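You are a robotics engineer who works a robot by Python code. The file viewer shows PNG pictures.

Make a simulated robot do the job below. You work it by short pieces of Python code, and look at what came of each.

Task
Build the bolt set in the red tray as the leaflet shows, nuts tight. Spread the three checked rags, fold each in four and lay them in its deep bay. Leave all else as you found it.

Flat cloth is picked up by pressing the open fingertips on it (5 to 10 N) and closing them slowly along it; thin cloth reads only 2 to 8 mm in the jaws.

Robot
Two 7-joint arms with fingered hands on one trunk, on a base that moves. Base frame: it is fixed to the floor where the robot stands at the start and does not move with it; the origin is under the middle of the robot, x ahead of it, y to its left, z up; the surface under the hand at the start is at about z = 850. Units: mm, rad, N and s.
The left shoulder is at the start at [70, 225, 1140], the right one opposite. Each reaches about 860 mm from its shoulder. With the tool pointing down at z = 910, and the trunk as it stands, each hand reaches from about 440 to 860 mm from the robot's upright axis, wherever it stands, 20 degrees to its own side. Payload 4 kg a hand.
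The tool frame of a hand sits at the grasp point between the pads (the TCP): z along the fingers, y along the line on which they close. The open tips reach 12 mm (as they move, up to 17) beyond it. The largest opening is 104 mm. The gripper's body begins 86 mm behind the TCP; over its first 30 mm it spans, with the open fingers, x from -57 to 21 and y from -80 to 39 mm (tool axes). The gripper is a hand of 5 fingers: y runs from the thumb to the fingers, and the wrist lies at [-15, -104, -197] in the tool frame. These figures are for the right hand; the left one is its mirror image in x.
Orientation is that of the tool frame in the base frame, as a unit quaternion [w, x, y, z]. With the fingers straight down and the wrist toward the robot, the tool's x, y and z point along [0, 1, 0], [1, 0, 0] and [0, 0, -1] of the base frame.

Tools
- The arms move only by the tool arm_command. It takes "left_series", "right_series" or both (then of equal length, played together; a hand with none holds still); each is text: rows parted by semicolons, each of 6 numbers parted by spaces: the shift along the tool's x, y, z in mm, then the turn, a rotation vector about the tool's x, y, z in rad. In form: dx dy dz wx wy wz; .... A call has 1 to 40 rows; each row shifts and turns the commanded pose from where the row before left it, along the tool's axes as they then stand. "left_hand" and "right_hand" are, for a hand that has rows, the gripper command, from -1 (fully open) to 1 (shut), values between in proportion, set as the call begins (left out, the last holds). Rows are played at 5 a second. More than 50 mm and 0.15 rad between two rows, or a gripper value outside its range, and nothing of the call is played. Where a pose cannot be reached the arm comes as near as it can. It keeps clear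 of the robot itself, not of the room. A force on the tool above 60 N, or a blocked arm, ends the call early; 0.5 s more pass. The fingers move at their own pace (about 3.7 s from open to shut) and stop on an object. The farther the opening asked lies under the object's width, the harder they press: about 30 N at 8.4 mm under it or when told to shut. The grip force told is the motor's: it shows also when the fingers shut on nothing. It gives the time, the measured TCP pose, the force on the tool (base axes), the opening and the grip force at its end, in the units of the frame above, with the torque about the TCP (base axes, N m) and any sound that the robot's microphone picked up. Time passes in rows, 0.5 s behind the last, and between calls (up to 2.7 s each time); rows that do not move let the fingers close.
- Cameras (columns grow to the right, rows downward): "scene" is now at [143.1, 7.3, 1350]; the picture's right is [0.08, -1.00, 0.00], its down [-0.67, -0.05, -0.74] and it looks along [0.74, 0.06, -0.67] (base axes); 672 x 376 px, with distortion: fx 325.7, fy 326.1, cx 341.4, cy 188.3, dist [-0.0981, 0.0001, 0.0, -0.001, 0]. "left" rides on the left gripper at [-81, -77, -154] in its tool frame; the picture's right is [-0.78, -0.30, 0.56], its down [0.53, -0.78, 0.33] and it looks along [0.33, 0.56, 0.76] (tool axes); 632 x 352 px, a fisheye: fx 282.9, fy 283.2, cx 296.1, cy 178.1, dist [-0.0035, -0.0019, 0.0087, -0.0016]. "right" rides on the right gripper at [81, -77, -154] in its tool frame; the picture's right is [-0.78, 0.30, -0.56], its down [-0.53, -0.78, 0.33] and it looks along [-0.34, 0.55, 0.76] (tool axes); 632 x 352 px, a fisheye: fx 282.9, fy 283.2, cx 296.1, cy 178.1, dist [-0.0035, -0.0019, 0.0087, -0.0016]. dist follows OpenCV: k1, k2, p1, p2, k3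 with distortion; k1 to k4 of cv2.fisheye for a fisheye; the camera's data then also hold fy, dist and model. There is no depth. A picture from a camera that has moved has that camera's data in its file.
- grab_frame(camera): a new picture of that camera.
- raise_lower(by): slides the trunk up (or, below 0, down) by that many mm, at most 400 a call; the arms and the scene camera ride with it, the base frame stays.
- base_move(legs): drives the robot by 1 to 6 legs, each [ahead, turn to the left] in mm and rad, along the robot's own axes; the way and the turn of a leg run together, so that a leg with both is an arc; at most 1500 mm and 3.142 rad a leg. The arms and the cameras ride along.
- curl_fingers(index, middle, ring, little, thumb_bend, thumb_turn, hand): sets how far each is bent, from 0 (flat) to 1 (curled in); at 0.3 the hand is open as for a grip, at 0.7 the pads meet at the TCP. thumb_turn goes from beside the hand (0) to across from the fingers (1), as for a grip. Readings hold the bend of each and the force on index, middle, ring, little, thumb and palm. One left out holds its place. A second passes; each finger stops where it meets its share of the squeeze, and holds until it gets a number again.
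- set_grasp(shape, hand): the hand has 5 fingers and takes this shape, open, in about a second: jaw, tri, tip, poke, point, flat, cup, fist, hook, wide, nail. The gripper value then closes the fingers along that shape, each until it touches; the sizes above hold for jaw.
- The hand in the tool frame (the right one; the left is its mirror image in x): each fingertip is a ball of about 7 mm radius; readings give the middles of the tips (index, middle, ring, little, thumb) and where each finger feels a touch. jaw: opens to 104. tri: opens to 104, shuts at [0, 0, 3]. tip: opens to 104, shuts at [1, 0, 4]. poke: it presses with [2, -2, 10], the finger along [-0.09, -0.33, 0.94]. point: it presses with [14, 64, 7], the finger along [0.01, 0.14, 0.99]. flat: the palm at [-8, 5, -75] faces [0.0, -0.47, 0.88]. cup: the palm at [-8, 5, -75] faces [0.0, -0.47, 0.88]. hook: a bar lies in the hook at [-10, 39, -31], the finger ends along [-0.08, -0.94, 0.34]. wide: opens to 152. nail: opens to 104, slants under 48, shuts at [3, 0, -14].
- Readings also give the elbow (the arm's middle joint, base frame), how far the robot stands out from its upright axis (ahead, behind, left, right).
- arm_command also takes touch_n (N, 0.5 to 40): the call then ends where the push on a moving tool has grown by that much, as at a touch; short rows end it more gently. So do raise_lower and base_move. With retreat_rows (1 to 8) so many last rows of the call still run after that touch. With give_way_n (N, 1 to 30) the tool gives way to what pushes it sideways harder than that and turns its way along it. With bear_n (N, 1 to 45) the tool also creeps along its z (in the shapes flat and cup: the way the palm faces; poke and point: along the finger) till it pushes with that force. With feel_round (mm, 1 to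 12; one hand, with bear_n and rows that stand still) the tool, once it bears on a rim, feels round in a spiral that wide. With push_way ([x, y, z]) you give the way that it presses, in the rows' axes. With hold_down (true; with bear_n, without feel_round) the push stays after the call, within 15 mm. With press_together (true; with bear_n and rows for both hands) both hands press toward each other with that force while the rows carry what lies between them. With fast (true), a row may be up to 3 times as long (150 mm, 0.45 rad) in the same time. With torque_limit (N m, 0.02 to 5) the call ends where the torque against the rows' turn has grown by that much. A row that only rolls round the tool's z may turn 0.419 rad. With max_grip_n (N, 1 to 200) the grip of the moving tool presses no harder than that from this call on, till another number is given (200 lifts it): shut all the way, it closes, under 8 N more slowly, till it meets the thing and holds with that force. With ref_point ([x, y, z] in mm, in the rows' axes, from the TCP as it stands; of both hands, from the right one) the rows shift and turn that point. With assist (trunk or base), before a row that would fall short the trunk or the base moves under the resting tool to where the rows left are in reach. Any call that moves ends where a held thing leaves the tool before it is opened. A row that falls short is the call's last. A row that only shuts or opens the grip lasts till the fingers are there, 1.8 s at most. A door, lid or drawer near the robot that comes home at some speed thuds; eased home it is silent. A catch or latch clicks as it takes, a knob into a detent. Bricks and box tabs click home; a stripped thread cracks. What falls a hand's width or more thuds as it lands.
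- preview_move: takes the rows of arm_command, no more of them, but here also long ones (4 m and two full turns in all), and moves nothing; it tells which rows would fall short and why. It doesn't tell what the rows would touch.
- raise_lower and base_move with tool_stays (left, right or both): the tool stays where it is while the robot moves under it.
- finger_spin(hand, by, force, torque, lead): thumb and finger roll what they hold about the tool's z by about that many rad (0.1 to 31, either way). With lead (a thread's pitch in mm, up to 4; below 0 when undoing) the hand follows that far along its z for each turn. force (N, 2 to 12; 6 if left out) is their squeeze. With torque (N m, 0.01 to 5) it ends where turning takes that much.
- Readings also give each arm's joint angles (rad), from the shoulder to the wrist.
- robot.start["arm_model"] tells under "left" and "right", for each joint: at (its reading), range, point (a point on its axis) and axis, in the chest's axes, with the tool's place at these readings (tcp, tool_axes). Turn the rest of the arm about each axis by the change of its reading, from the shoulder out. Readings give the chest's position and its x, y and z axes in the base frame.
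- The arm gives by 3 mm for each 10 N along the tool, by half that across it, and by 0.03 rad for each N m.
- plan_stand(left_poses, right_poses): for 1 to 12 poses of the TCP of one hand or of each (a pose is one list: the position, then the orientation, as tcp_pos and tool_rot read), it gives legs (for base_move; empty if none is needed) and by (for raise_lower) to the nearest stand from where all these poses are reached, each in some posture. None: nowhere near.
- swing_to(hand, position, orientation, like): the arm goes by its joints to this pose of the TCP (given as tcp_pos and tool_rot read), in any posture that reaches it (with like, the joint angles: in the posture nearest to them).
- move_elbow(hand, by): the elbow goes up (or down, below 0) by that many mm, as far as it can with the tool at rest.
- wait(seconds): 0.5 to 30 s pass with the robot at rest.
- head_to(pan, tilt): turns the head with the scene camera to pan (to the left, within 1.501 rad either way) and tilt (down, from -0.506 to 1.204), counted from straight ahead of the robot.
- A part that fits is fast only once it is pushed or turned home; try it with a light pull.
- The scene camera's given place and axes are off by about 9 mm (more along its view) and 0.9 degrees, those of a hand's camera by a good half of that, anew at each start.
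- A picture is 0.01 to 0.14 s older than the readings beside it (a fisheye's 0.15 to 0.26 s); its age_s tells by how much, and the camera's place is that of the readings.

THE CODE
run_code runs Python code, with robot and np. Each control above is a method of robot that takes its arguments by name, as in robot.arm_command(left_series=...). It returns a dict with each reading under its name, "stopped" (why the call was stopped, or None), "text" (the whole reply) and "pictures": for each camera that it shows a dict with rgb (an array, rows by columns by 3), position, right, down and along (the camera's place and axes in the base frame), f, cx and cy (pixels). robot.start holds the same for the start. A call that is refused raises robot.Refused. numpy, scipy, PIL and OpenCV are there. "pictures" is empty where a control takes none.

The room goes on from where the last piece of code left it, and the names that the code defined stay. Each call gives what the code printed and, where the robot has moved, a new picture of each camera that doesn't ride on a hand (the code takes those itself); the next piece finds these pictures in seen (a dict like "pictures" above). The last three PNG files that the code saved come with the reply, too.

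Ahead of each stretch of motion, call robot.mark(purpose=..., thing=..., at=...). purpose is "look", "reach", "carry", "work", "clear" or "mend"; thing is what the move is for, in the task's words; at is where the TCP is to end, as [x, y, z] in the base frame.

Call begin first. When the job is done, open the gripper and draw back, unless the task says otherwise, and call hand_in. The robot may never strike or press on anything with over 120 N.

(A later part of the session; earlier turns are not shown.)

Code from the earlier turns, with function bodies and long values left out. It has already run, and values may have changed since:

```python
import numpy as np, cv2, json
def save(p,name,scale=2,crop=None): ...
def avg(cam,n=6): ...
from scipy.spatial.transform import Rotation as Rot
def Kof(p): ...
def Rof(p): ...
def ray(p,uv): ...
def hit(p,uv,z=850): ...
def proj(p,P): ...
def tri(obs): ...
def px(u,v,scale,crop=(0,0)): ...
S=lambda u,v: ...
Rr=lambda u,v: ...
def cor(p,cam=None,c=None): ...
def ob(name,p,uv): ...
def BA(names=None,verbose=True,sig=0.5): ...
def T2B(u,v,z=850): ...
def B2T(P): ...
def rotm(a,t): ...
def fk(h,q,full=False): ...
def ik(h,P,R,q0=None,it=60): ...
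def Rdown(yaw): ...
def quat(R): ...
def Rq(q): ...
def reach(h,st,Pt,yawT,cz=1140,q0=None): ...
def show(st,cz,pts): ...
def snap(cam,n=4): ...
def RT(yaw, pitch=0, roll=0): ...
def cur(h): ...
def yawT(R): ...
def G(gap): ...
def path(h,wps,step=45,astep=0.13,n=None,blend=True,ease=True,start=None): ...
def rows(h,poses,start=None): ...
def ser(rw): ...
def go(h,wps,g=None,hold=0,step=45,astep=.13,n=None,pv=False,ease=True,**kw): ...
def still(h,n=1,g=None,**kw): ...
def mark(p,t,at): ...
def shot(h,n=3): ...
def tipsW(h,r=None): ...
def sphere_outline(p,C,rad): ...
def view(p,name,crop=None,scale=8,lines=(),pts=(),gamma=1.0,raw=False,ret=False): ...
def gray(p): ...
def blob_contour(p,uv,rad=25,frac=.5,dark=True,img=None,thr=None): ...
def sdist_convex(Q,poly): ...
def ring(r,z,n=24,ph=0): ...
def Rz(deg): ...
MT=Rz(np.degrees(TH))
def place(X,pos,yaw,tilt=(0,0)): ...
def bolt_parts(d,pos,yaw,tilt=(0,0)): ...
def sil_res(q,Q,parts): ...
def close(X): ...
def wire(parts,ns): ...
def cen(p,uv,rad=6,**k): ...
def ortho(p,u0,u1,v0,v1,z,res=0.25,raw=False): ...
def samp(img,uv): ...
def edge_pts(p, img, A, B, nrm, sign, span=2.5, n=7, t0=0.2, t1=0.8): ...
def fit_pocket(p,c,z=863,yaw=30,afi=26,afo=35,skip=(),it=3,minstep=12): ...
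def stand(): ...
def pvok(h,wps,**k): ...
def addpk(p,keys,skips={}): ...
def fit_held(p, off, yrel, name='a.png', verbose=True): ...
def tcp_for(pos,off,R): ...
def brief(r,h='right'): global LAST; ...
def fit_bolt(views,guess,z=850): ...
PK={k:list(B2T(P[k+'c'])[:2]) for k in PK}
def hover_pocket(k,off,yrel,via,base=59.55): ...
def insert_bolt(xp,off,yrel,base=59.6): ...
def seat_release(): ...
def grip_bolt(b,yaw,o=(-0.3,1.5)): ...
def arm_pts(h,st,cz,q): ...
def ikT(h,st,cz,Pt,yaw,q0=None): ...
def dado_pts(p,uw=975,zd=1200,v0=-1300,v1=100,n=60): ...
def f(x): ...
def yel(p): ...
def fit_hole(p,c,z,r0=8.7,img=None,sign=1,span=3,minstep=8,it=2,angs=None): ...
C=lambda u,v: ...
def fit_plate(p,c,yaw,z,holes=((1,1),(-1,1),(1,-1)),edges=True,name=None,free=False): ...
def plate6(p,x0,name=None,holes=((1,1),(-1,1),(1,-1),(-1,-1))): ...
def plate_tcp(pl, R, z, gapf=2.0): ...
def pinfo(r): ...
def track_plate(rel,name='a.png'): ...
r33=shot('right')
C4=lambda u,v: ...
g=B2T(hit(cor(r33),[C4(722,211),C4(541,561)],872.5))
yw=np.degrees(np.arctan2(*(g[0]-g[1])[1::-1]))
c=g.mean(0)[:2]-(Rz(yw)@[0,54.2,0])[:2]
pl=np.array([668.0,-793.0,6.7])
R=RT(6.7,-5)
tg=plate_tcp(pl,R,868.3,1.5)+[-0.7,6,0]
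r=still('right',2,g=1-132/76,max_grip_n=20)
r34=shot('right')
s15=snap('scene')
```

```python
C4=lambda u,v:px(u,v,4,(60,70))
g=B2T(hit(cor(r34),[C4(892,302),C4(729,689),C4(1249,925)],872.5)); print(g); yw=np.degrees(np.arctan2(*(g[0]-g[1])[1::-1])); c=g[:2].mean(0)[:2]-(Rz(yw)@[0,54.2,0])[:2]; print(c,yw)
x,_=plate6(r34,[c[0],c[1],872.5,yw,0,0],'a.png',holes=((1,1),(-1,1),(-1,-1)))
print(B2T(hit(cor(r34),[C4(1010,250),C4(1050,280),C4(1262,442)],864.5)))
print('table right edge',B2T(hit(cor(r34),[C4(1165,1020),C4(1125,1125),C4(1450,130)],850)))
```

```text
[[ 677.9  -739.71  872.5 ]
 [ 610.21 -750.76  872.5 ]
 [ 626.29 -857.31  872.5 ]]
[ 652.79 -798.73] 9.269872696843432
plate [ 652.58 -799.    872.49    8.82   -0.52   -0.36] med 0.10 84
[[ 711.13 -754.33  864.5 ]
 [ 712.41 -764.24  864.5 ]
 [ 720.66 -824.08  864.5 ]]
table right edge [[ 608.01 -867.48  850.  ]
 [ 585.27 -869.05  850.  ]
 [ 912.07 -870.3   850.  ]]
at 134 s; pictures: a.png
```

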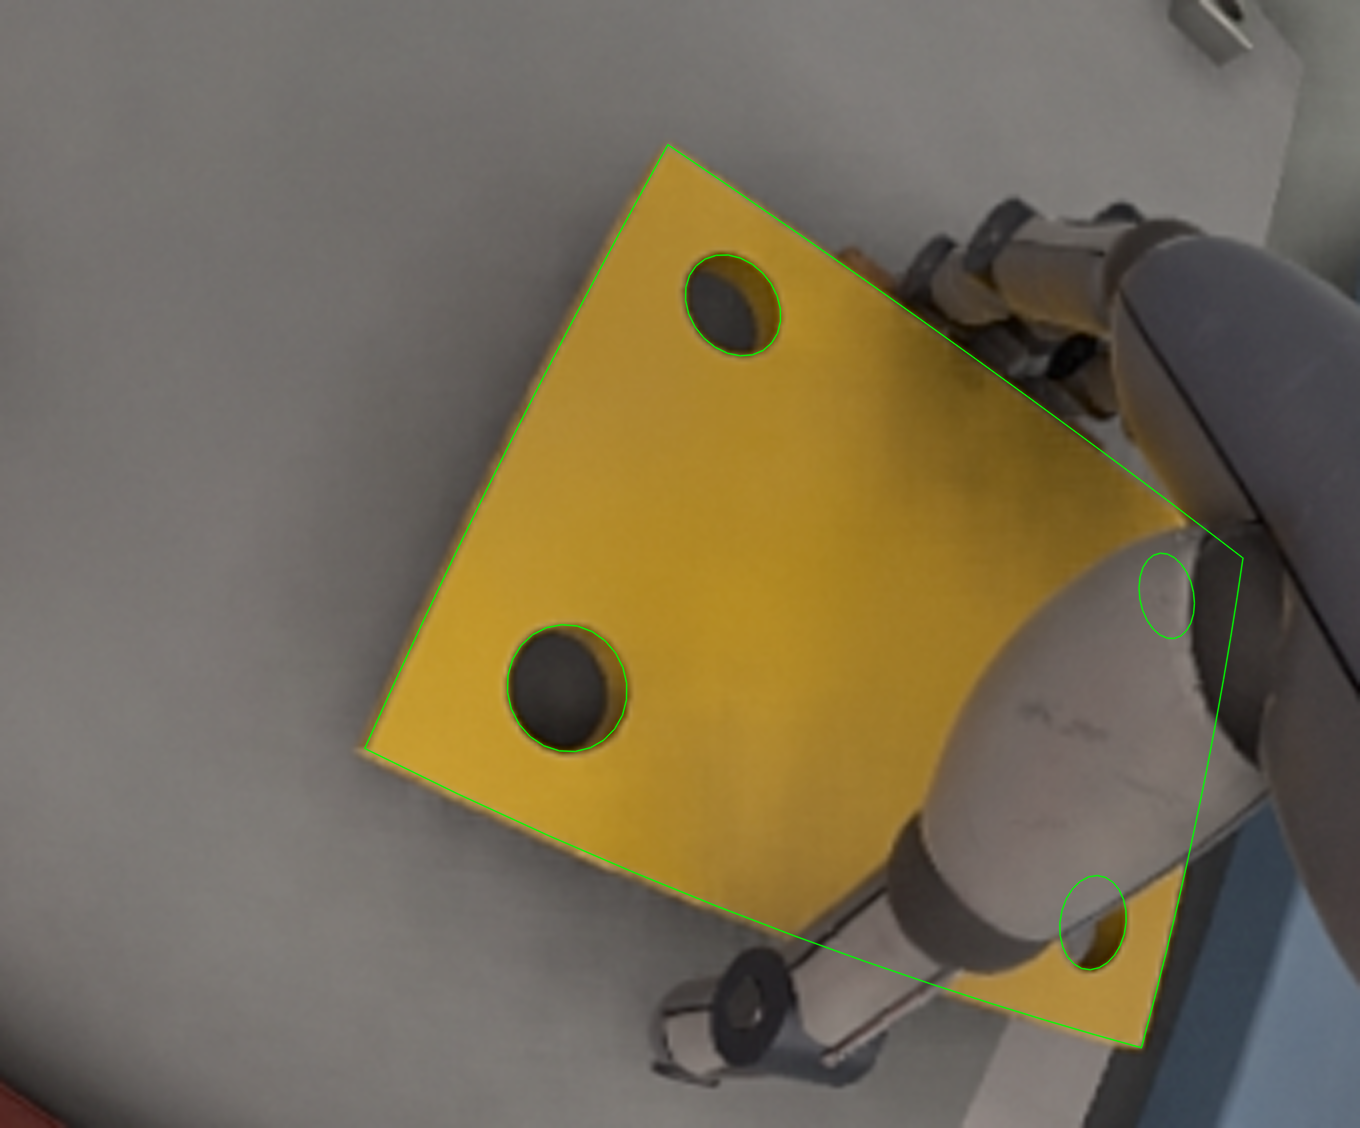

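```python
pl=np.array([652.6,-799.0,8.8]); R=RT(8.8,-5.0)
tg=plate_tcp(pl,R,868.0,9)+[-0.5,3,0]; print(tg)
r=go('right',[(tg+[0,0,4],R),(tg,R)],n=5,ease=False,hold=2,g=-1,max_grip_n=10); print(r['right_fingertips'],r['right_finger forces'],B2T(tipsW('right')))
r=brief(robot.curl_fingers(ring=0.02,little=0.02,thumb_bend=1.0,thumb_turn=.98,hand='right')); pinfo(r); print(r['right_bend'])
r=brief(robot.wait(seconds=1.0)); pinfo(r); print(r['right_bend'],B2T(tipsW('right')))
r35=shot('right'); tw=tipsW('right')
view(r35,'a.png',(160,60,460,352),4,[sphere_outline(cor(r35),tw[i],7) for i in range(5)],gamma=.7)
```

```text
[ 639.18 -796.48  861.42]
t 135.9 | r T[ 639.  -796.   861.3] y8.7 F[-0.2  1.6  1.6] gap 152.0 gf 0.0 right joints allow a turn about the tool's z of: [1.745, -0.873]
[[6.6, 82.3, -14.1], [-10.8, 83.1, -13.3], [-28.0, 82.7, -15.7], [-46.0, 77.4, -37.8], [0.4, -84.2, -14.7]] [0.0, 0.1, 0.1, 0.0, 0.0, 0.1] [[ 720.28 -776.92  867.91]
 [ 723.63 -794.01  867.05]
 [ 726.05 -811.04  869.48]
 [ 725.52 -829.32  891.98]
 [ 557.36 -808.11  883.54]]
t 137.2 | r T[ 638.5 -796.   861.8] y8.7 F[-0.8  1.   1.8] gap 112.9 gf 0.9
   [[6.6, 82.3, -14.1], [-10.8, 83.1, -13.3], [2.1, -44.1, 5.7]] [0.0, 0.0, 0.2, 0.0, 1.5, 0.0] [None, None, None, None, [2.9, -34.9, -8.7]] [-0.12, 1.67, 1.79] [-0.26, -0.17, 0.02]
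[0.14, 0.16, 0.12, 0.01, 0.32, 1.0]
t 138.2 | r T[ 639.5 -796.5  862.2] y8.7 F[0.4 0.3 3. ] gap 108.5 gf 5.5
   [[4.7, 85.0, -16.0], [-11.2, 83.6, -13.6], [7.6, -37.8, 5.8]] [4.2, 1.1, 0.0, 0.0, 5.8, 0.1] [[5.7, 77.0, -20.5], [-11.0, 78.0, -12.6], None, None, [7.0, -30.2, -8.6]] [0.15, 0.52, 2.72] [-0.3, 0.03, 0.01]
[0.13, 0.16, 0.04, 0.02, 0.33, 1.0] [[ 723.95 -778.86  870.39]
 [ 724.76 -794.82  868.1 ]
 [ 737.07 -813.18  873.04]
 [ 724.17 -837.53  889.88]
 [ 600.66 -794.77  859.88]]
at 138 s; pictures: scene, a.png
```

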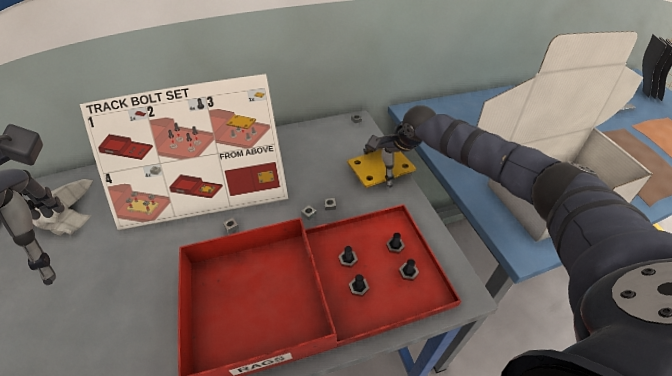

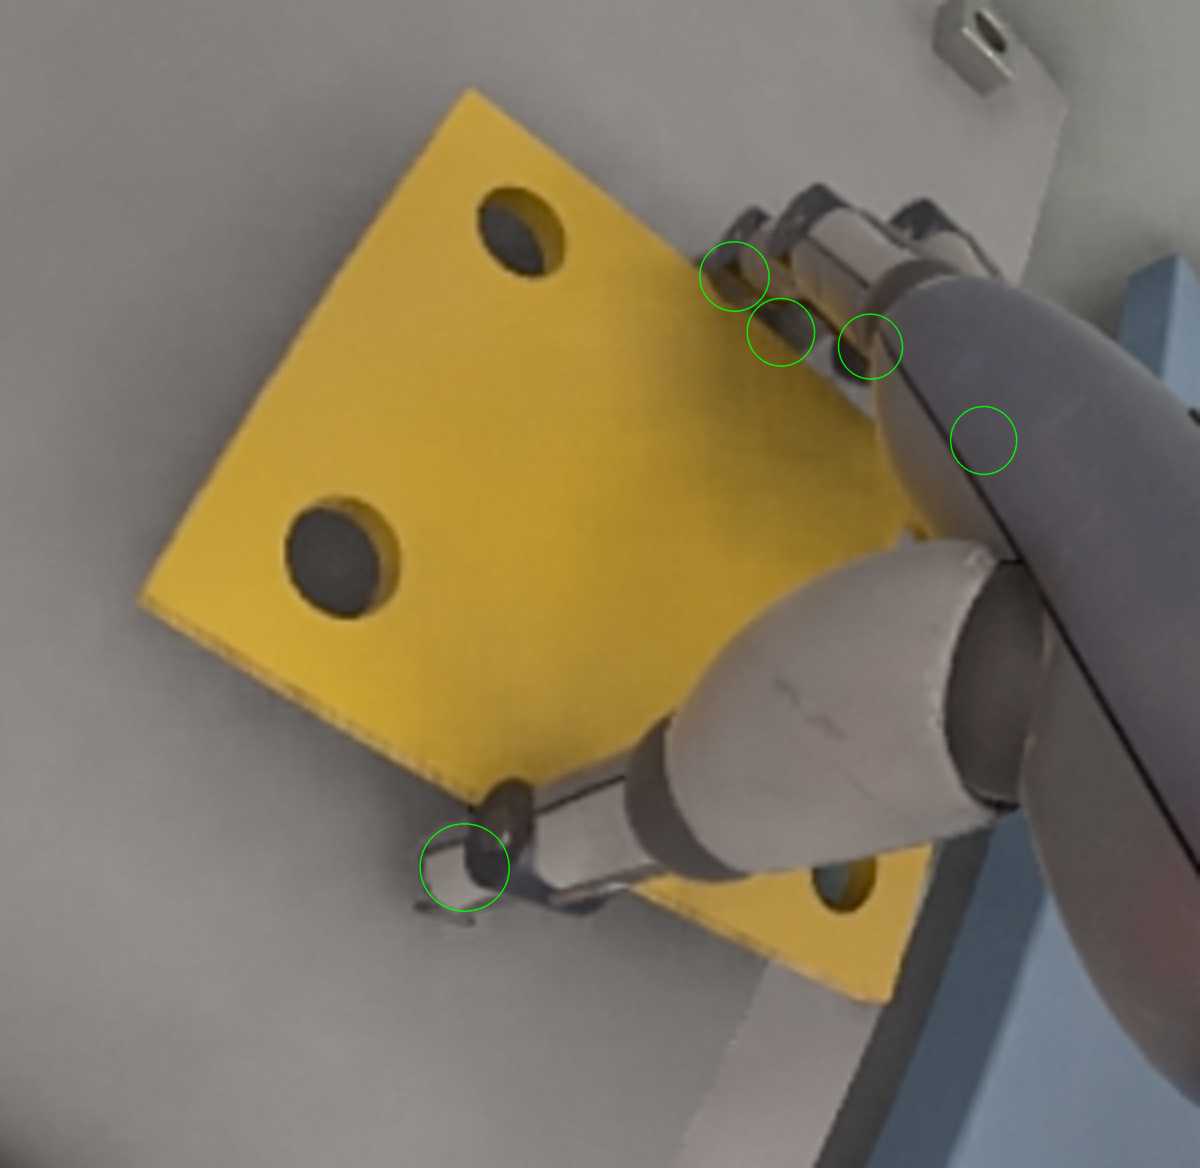

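```python
r=brief(robot.curl_fingers(thumb_bend=1.0,thumb_turn=1.0,hand='right')); pinfo(r); print(r['right_bend'],B2T(tipsW('right'))[[0,1,4]])
r35=shot('right'); tw=tipsW('right')
view(r35,'b.png',(160,60,460,352),4,[sphere_outline(cor(r35),tw[i],7) for i in range(5)],gamma=.7)
def plate_from(p,h1,h2):
    g=B2T(hit(cor(p),[h1,h2],872.5)); yw=np.degrees(np.arctan2(*(g[0]-g[1])[1::-1])); c=g[:2].mean(0)[:2]-(Rz(yw)@[0,54.2,0])[:2]
    x,rel=plate6(p,[c[0],c[1],872.5,yw,0,0],None,holes=((1,1),(-1,1))); return x,rel
x,rel0=plate_from(r35,px(521,232,4,(160,60)),px(343,557,4,(160,60))); print(rel0[0])
```

```text
t 139.2 | r T[ 639.5 -795.5  861.9] y8.7 F[-0.6  2.4  2.2] gap 110.3 gf 2.1
   [[5.5, 82.0, -14.6], [-11.4, 82.7, -13.5], [1.2, -41.1, 6.2]] [1.6, 0.5, 0.0, 0.0, 2.2, 0.0] [[5.3, 75.4, -19.1], [-10.5, 76.2, -12.5], None, None, [1.2, -31.9, -10.0]] [0.01, 1.73, 2.5] [-0.27, -0.09, 0.02]
[0.14, 0.16, 0.02, 0.02, 0.32, 1.0] [[ 720.68 -777.5   869.04]
 [ 723.82 -794.11  867.89]
 [ 598.28 -800.58  859.43]]
plate [ 663.24 -799.24  871.94    9.     -0.69   -0.59] med 0.12 77
[ -7.31  21.92 -12.06]
at 139 s; pictures: scene, b.png
```

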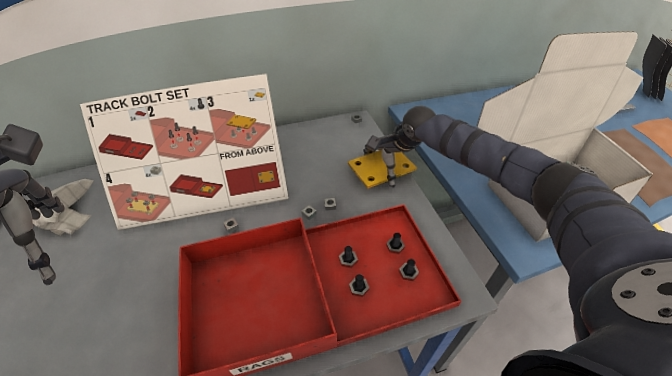

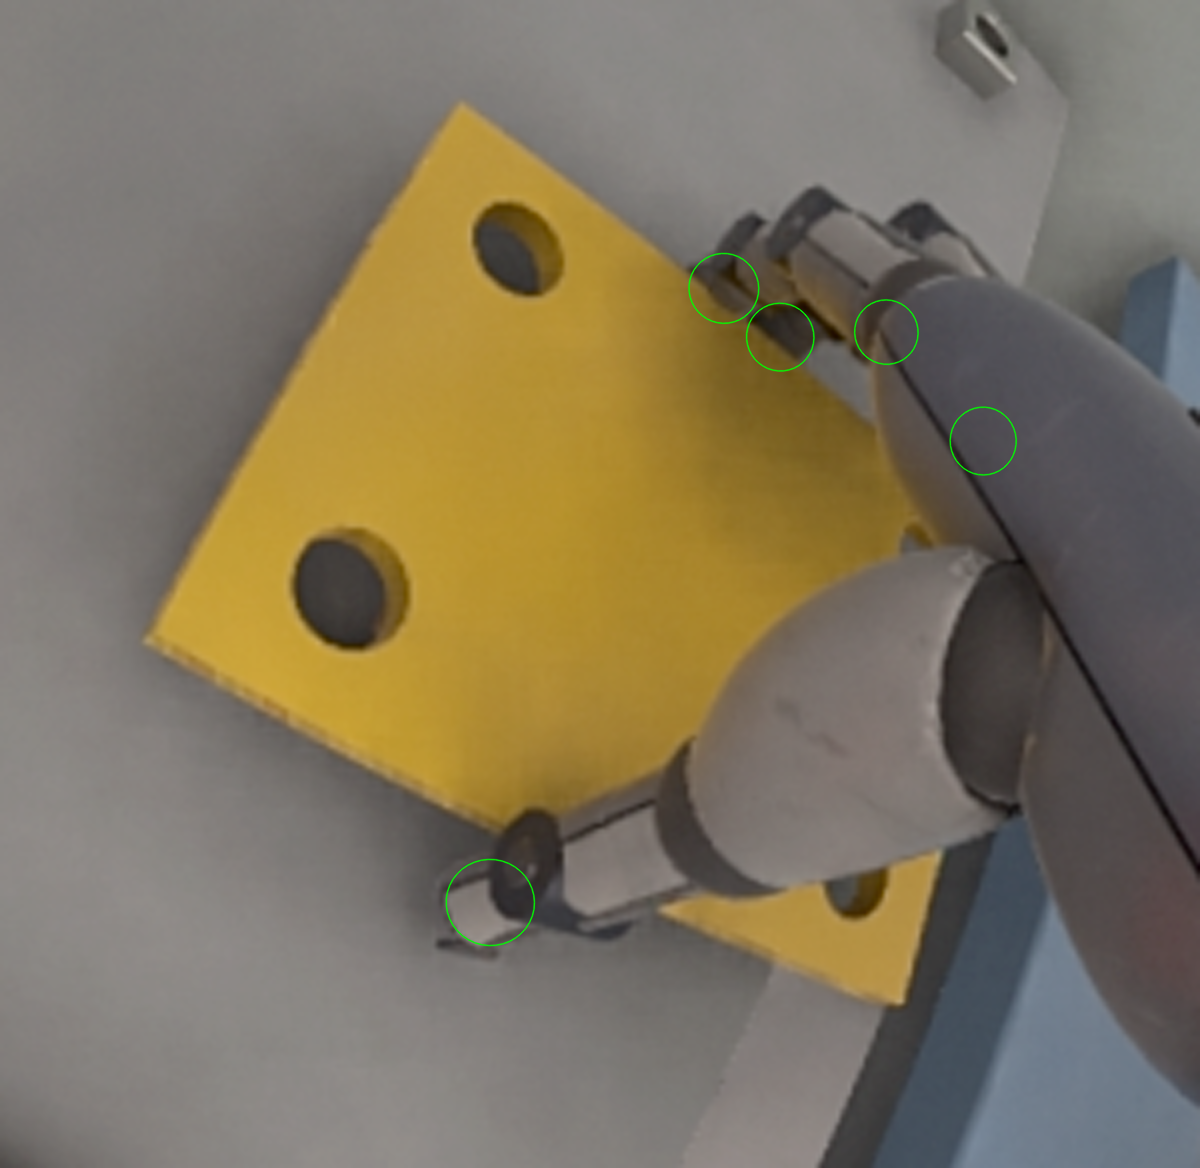

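```python
r=brief(robot.wait(seconds=1.5)); pinfo(r); print(r['right_bend'],B2T(tipsW('right'))[[0,1,4]])
```

```text
t 140.7 | r T[ 639.4 -795.8  862. ] y8.7 F[-0.5  2.5  1.8] gap 110.3 gf 2.2
   [[5.5, 82.0, -14.6], [-11.4, 82.7, -13.5], [1.2, -41.1, 6.2]] [1.5, 0.6, 0.0, 0.0, 2.2, 0.0] [[5.6, 75.3, -19.2], [-10.9, 76.4, -12.5], None, None, [0.9, -31.7, -8.5]] [-0.51, 2.6, 1.86] [-0.26, -0.09, 0.02]
[0.14, 0.16, 0.02, 0.02, 0.32, 1.0] [[ 720.64 -777.81  869.14]
 [ 723.78 -794.43  867.99]
 [ 598.25 -800.89  859.53]]
at 141 s; pictures: scene
```

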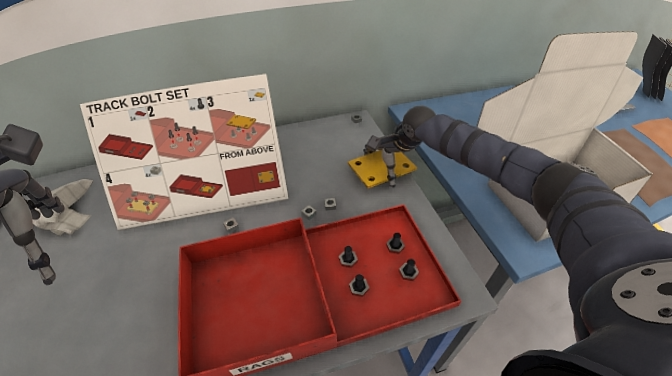

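```python
r=still('right',3,g=1,max_grip_n=14); pinfo(r); print(r['right_shape'],r['right_bend'],r['right_fingertips'][2],B2T(tipsW('right'))[[0,1,2,4]])
r36=shot('right'); tw=tipsW('right')
view(r36,'b.png',(130,60,460,352),4,[sphere_outline(cor(r36),tw[i],7) for i in range(5)],gamma=.7)
```

```text
t 141.8 | r T[ 639.7 -796.2  862. ] y8.7 F[0.4 2.3 1.1] gap 122.7 gf 13.9 right joints allow a turn about the tool's z of: [1.745, -0.873]
   [[5.7, 77.8, -12.4], [-11.1, 79.6, -10.5], [0.5, -42.7, 5.2]] [4.5, 1.3, 2.5, 0.0, 7.8, 0.0] [[6.0, 72.7, -19.3], [-10.8, 73.6, -11.3], [-30.2, 73.1, -13.8], None, [1.4, -34.9, -8.8]] [0.15, 2.31, 1.59] [-0.19, -0.04, 0.05]
wide [0.18, 0.19, 0.17, 0.08, 0.33, 1.0] [-28.0, 78.3, -12.0] [[ 716.5  -778.73  867.47]
 [ 720.65 -795.09  865.41]
 [ 722.05 -811.97  867.01]
 [ 597.1  -802.25  860.6 ]]
at 142 s; pictures: scene, b.png
```

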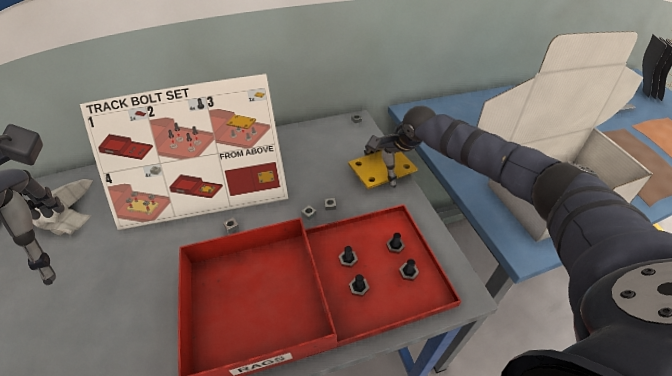

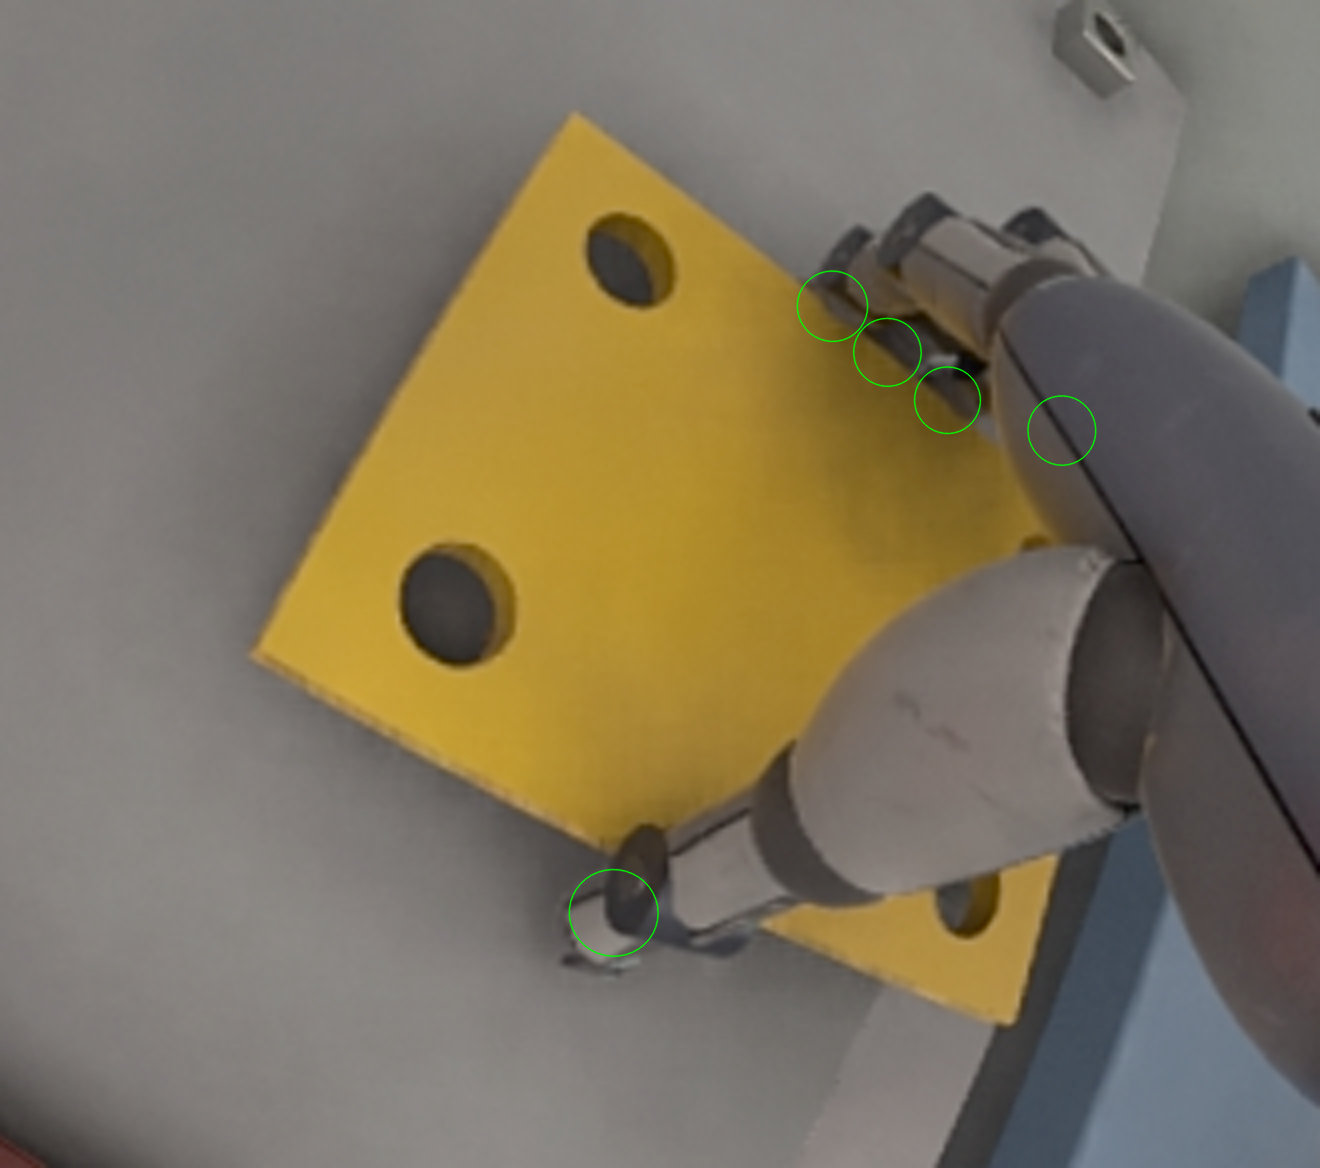

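```python
x,rel0=plate_from(r36,px(630,259,4,(130,60)),px(457,604,4,(130,60))); print(rel0[0])
t=B2T(cur('right')[0]); mark('carry','yellow plate',(368,-675,866))
r=go('right',[(t+[0,0,10],None)],step=3,hold=3); pinfo(r)
x,rel,r37=track_plate(rel0)
```

```text
plate [ 659.68 -800.01  872.18    8.65   -0.44   -0.25] med 0.08 77
[ -6.74  18.23 -11.84]
t 143.5 | r T[ 639.6 -796.7  871. ] y8.7 F[-0.2  2.3 -4.6] gap 121.6 gf 13.5 right joints allow a turn about the tool's z of: [1.745, -0.873]
   [[5.1, 78.9, -12.2], [-11.1, 79.6, -10.5], [-0.1, -42.0, 5.0]] [4.1, 1.6, 2.0, 0.0, 7.3, 0.0] [[7.4, 71.7, -18.1], [-10.8, 73.5, -10.8], [-27.7, 72.8, -14.6], None, [-0.3, -35.5, -9.2]] [-0.27, 2.29, -4.61] [-0.23, -0.05, -0.17]
plate [ 659.89 -800.66  880.53    8.79    0.43    0.29] med 0.10 77
plate [ 659.89 -800.66  880.53    8.79    0.43    0.29] med 0.10 77
   rel [ -6.94  18.56 -11.28] [-5.01  0.39 -0.12]
at 144 s; pictures: scene, a.png
```

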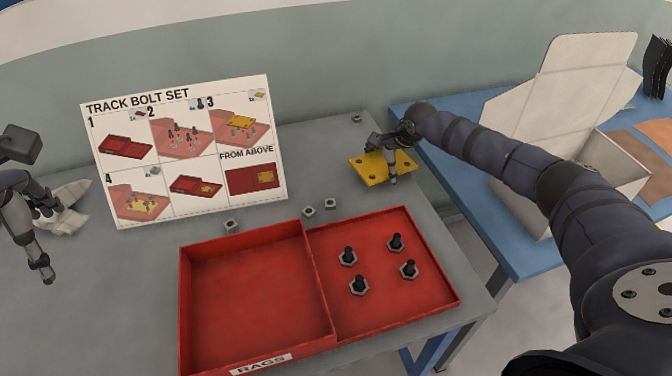

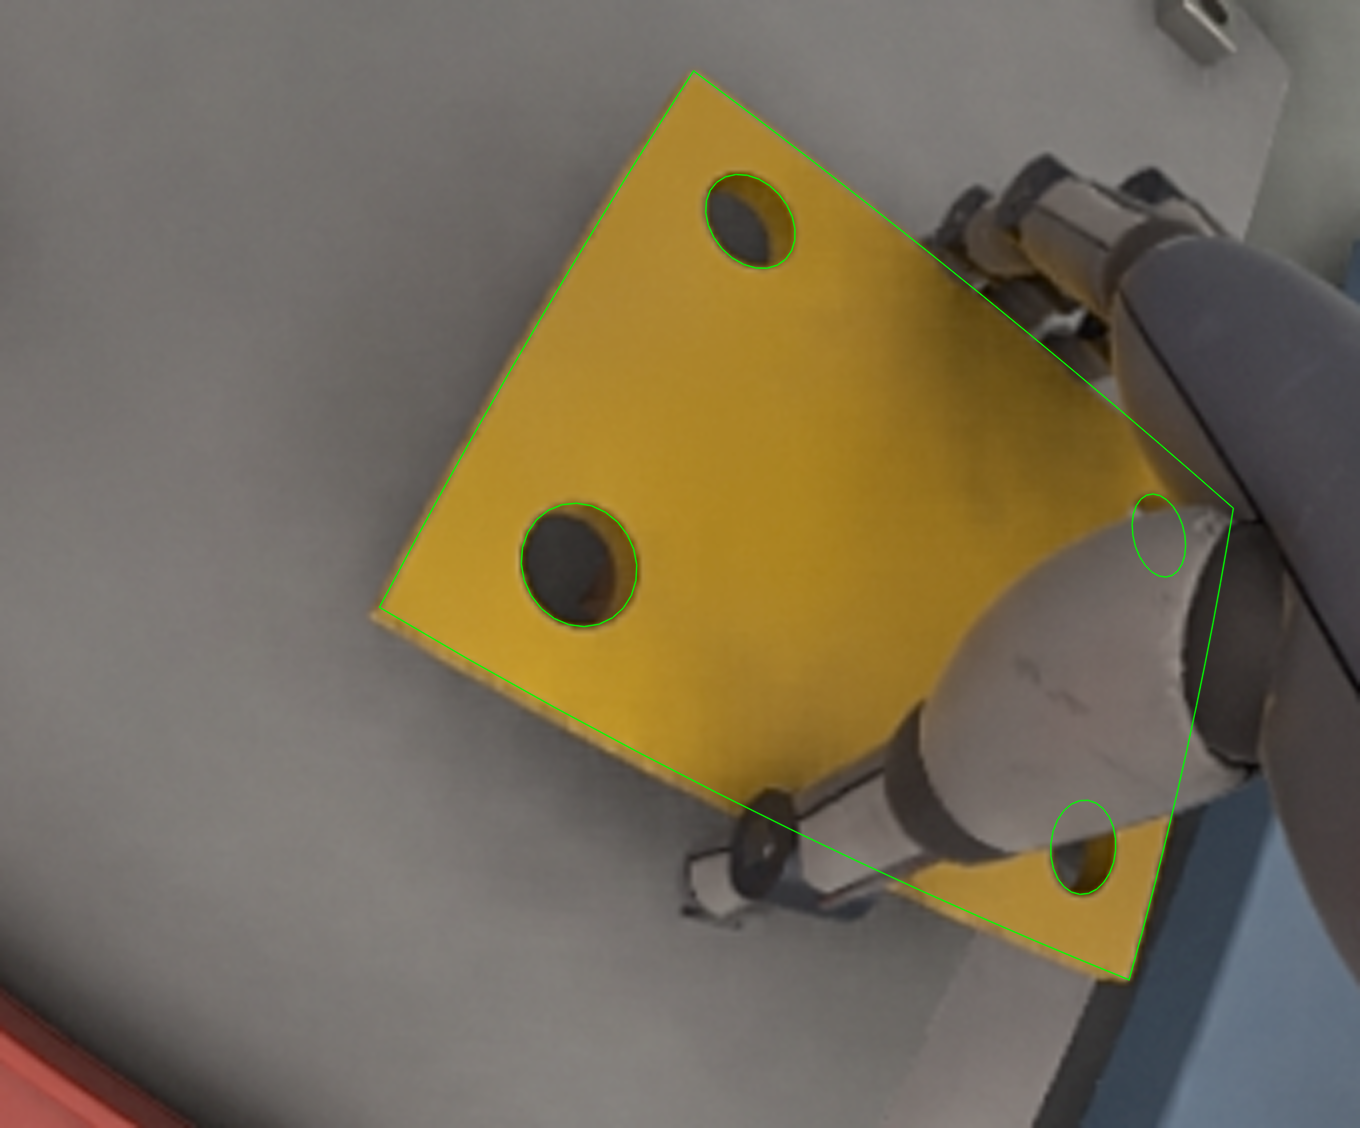

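```python
t=B2T(cur('right')[0])
r=go('right',[(t+[0,0,6],None)],step=2,hold=3,g=1,max_grip_n=19); pinfo(r)
x,rel,r38=track_plate(rel)
```

```text
t 146.1 | r T[ 639.  -796.2  877.7] y8.7 F[ 0.1  1.7 -2.7] gap 138.9 gf 18.7 right joints allow a turn about the tool's z of: [1.745, -0.873]
   [[6.1, 78.0, -11.8], [-10.8, 77.2, -11.4], [0.2, -41.1, 4.2]] [6.1, 2.8, 4.1, 0.0, 12.9, 0.1] [[6.1, 72.2, -17.1], [-11.4, 72.7, -9.9], [-28.7, 74.4, -14.6], None, [-1.1, -35.0, -10.2]] [-0.46, 2.34, -3.13] [-0.19, -0.06, -0.22]
plate [ 659.29 -800.84  888.08    9.17    1.86    1.2 ] med 0.07 78
plate [ 659.29 -800.84  888.08    9.17    1.86    1.2 ] med 0.07 78
   rel [ -7.68  18.34 -11.99] [-4.02  2.02 -0.56]
at 146 s; pictures: scene, a.png
```

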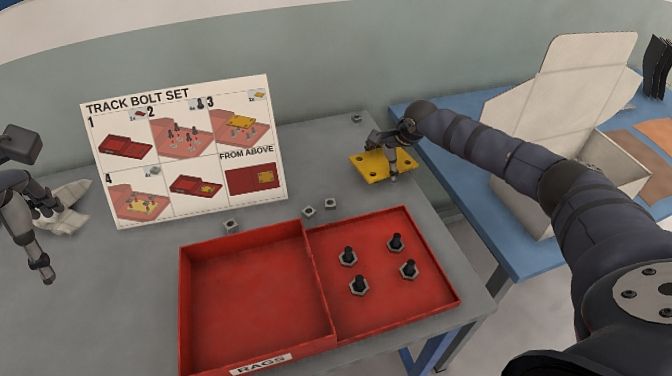

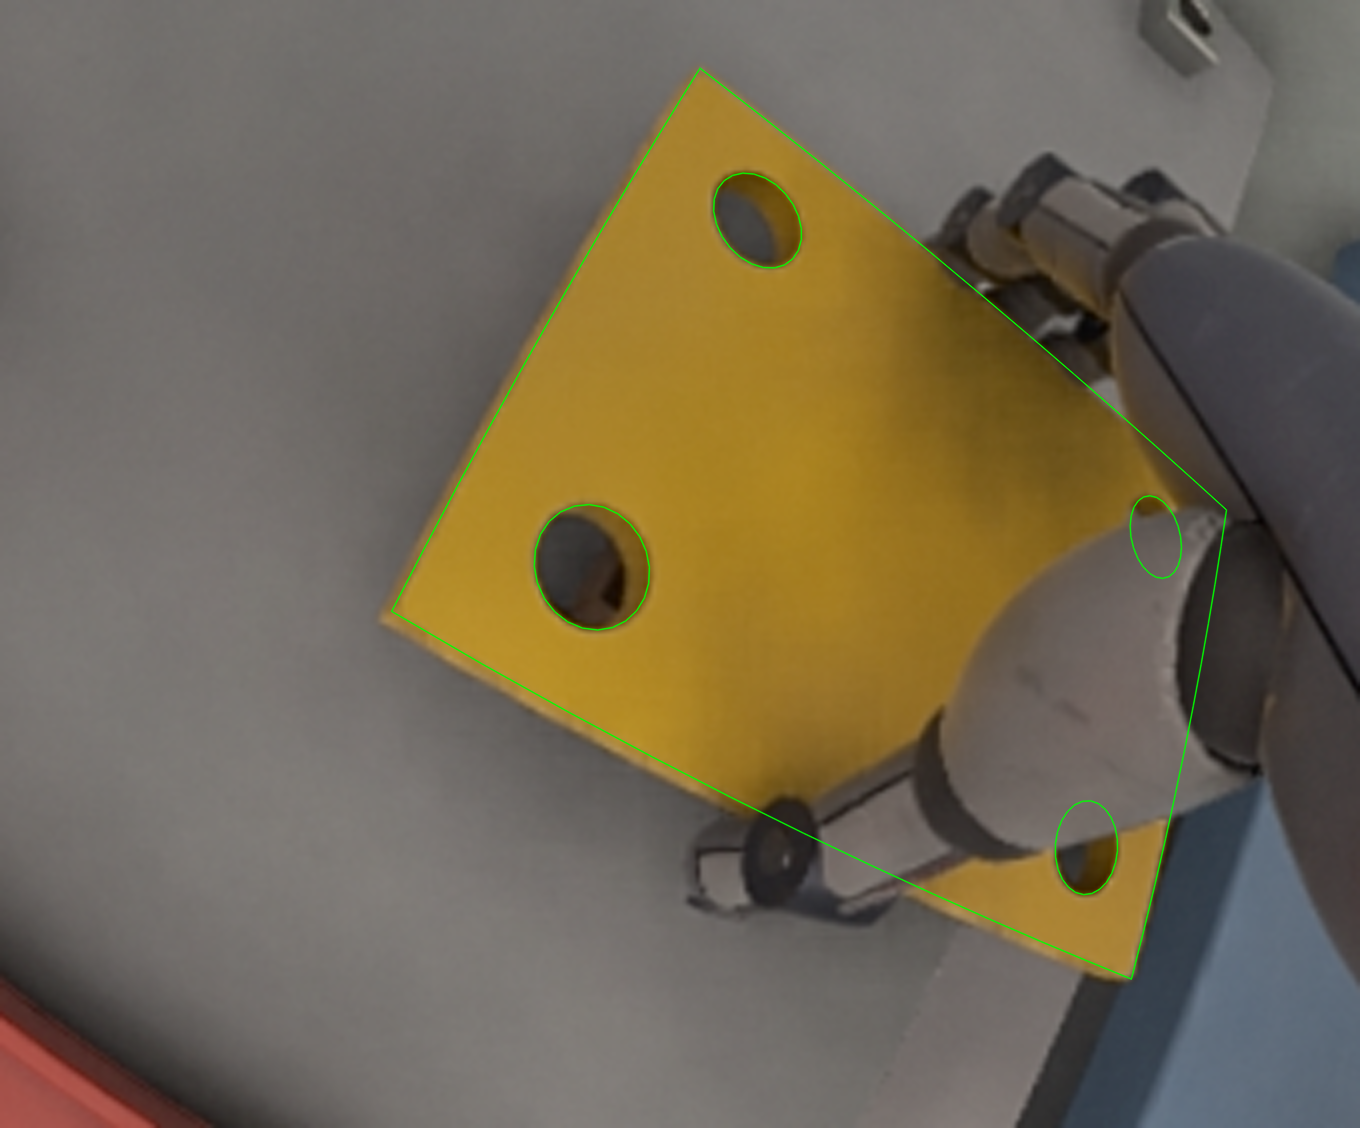

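```python
BIAS=np.array([-0.6,-0.5])
def tool_for_plate(rel,c,yaw):
    Rm=MT@Rot.from_rotvec(np.radians([BIAS[0],BIAS[1],0])).as_matrix()@Rz(yaw)
    tR=Rm@rel[1].T; return B2T(T2B(*c)-tR@rel[0]),tR
PC=np.array([387.2,-675.7]); 
w=[tool_for_plate(rel,(655,-795,922),8),tool_for_plate(rel,(610,-770,932),6),tool_for_plate(rel,(490,-690,932),0)]
w2=w+[tool_for_plate(rel,(PC[0],PC[1],915),-.36),tool_for_plate(rel,(PC[0],PC[1],873),-.36)]
if pvok('right',w2,step=25):
    r=go('right',w,step=22,hold=2); pinfo(r)
    x,rel,r39=track_plate(rel); view(r39,'b.png',None,2.5,gamma=.8)
```

```text
t 148.9 | r T[ 470.5 -683.8  921.3] y-0.6 F[ 1.1  2.6 -2.3] gap 139.2 gf 19.5 right joints allow a turn about the tool's z of: [1.92, -3.84]
   [[5.6, 79.3, -11.7], [-10.9, 78.8, -11.5], [-0.1, -39.8, 5.2]] [6.1, 3.2, 4.7, 0.0, 13.9, 0.0] [[6.3, 73.4, -18.0], [-11.3, 73.4, -11.0], [-28.3, 73.4, -14.6], None, [-1.1, -34.2, -9.3]] [0.85, 2.47, -2.59] [-0.24, 0.28, -0.1]
plate [ 490.26 -691.18  932.21   -0.     -1.15   -0.91] med 0.10 78
plate [ 490.26 -691.18  932.21   -0.     -1.15   -0.91] med 0.10 78
   rel [ -7.72  19.13 -11.75] [-4.37  1.31 -0.49]
at 149 s; pictures: scene, a.png, b.png
```

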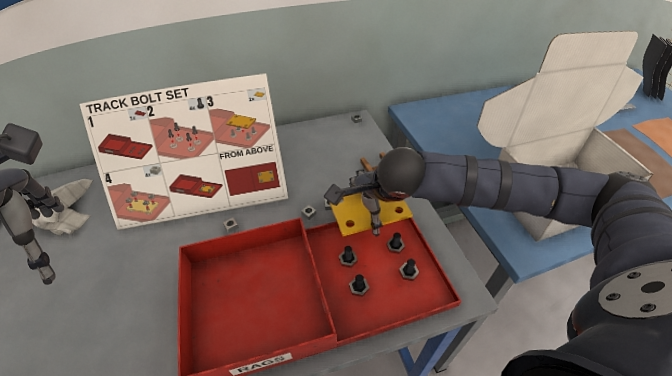

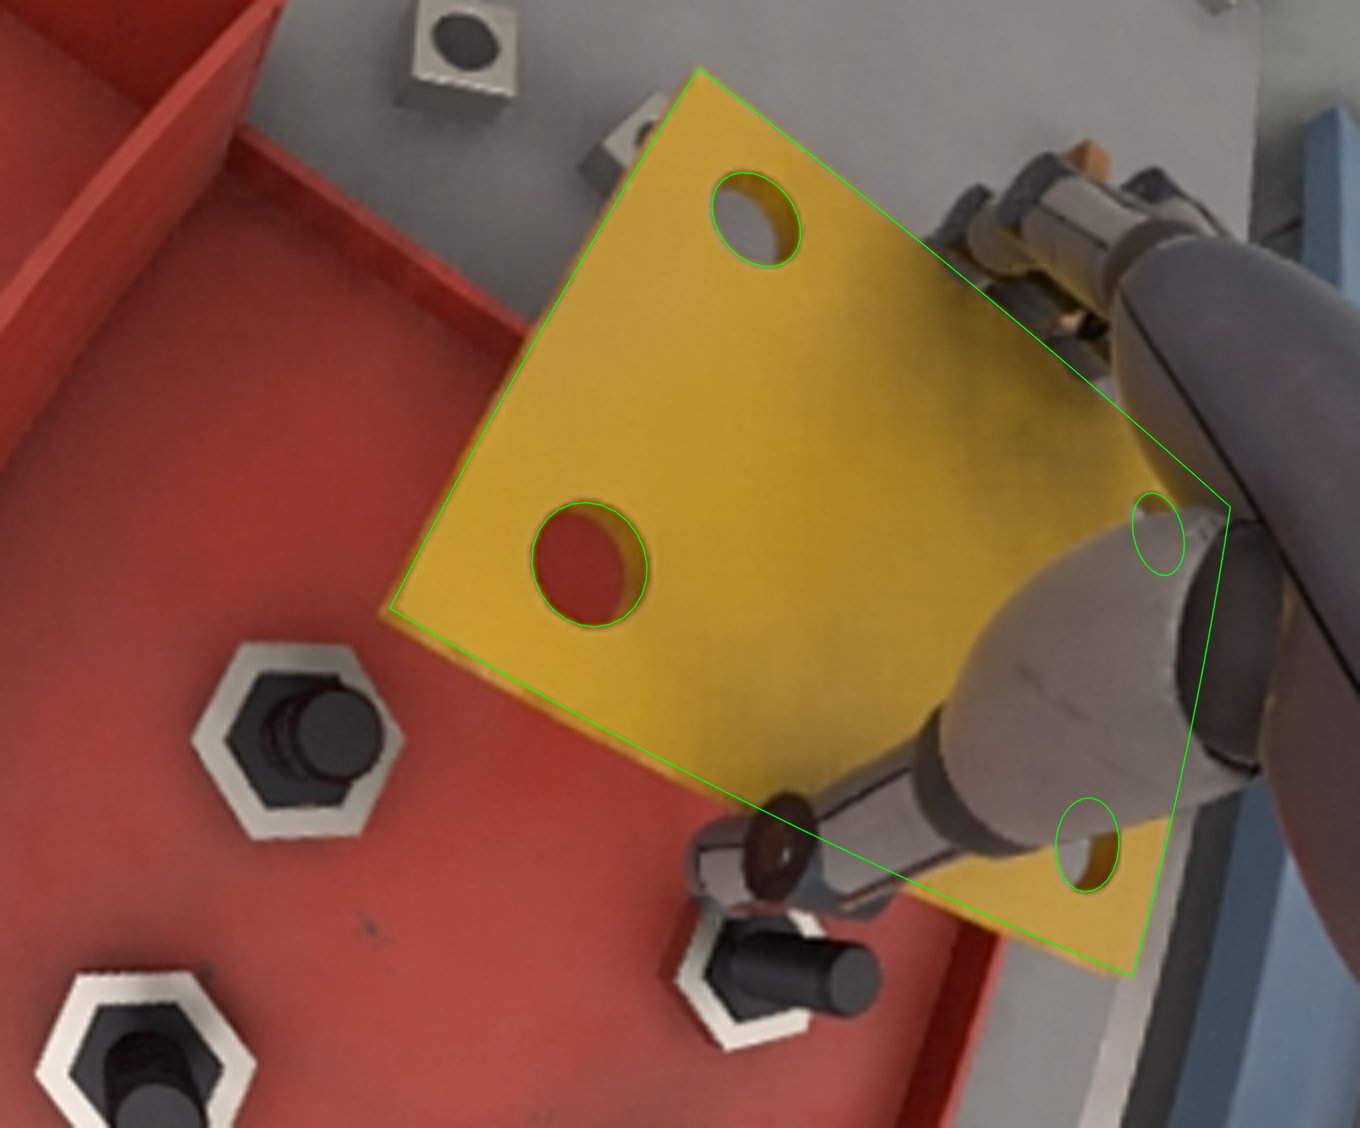

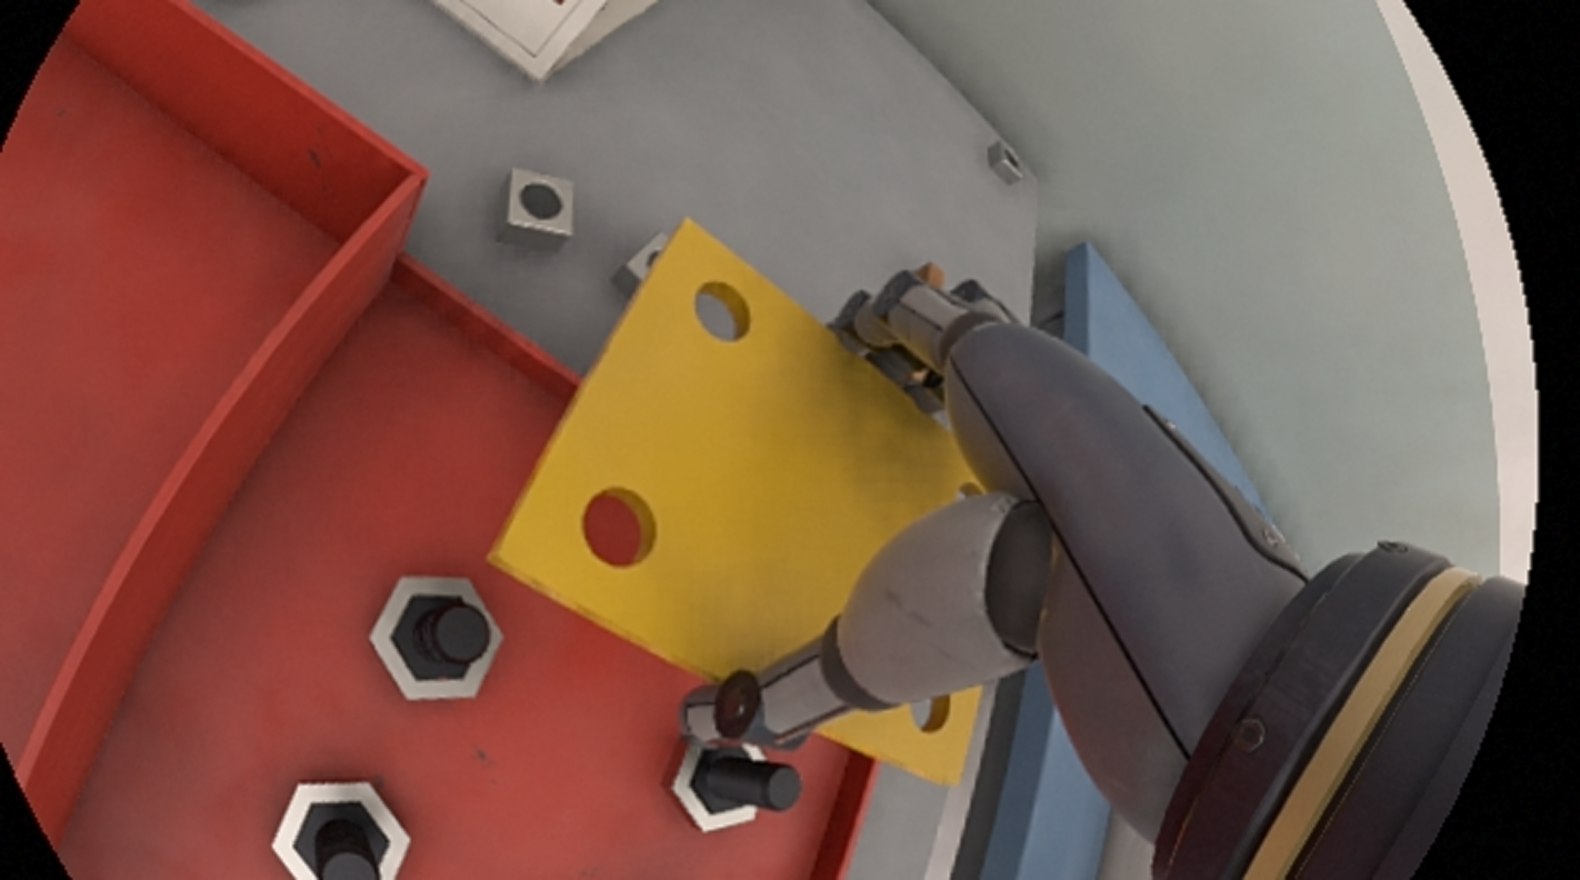

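```python
for k,sk in (('pk1',()),('pk2',(2,3)),('pk3',(0,5,4))):
    print(k,PK[k],*fit_pocket(r39,PK[k],z=862.3,yaw=0,skip=sk))
C4=lambda u,v:px(u,v,4,(100,70))
print(B2T(hit(cor(r39),[C4(338,732),C4(853,978)],894.6)))
w=[tool_for_plate(rel,(PC[0]+15,PC[1]-2,926),-.36),tool_for_plate(rel,(PC[0],PC[1],916),-.36),tool_for_plate(rel,(PC[0],PC[1],907.5),-.36)]
r=go('right',w,step=18,hold=2); pinfo(r)
x,rel,r40=track_plate(rel)
```

```text
pk1 [np.float64(421.5360920522834), np.float64(-621.614687882588)] [ 422.18 -622.11   -0.84   25.25   35.58] 0.41 78
pk2 [np.float64(353.45955963017116), np.float64(-621.1938391024629)] [ 353.46 -621.56   -0.46   25.14   35.66] 0.06 51
pk3 [np.float64(421.2525384916078), np.float64(-730.2672724882414)] [ 421.07 -731.03   -0.38   24.77   35.69] 0.11 42
[[ 422.89 -622.19  894.6 ]
 [ 422.23 -731.7   894.6 ]]
t 151.4 | r T[ 367.  -667.7  897. ] y-0.6 F[ 0.5  2.2 -1. ] gap 140.1 gf 18.8 right joints allow a turn about the tool's z of: [0.698, -4.363]
   [[6.4, 80.3, -13.5], [-11.0, 79.7, -10.8], [-0.6, -38.8, 4.6]] [4.6, 3.2, 5.1, 0.1, 12.9, 0.0] [[6.5, 74.0, -18.9], [-10.9, 73.6, -11.1], [-27.5, 74.1, -15.6], None, [-0.8, -34.1, -9.2]] [0.53, 2.12, -1.19] [-0.29, 0.13, 0.1]
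plate [ 387.3  -674.91  908.29   -0.33    0.38   -0.38] med 0.08 73
plate [ 387.3  -674.91  908.29   -0.33    0.38   -0.38] med 0.08 73
   rel [ -7.5   19.56 -12.43] [-4.43  2.55 -0.23]
at 151 s; pictures: scene, a.png
```

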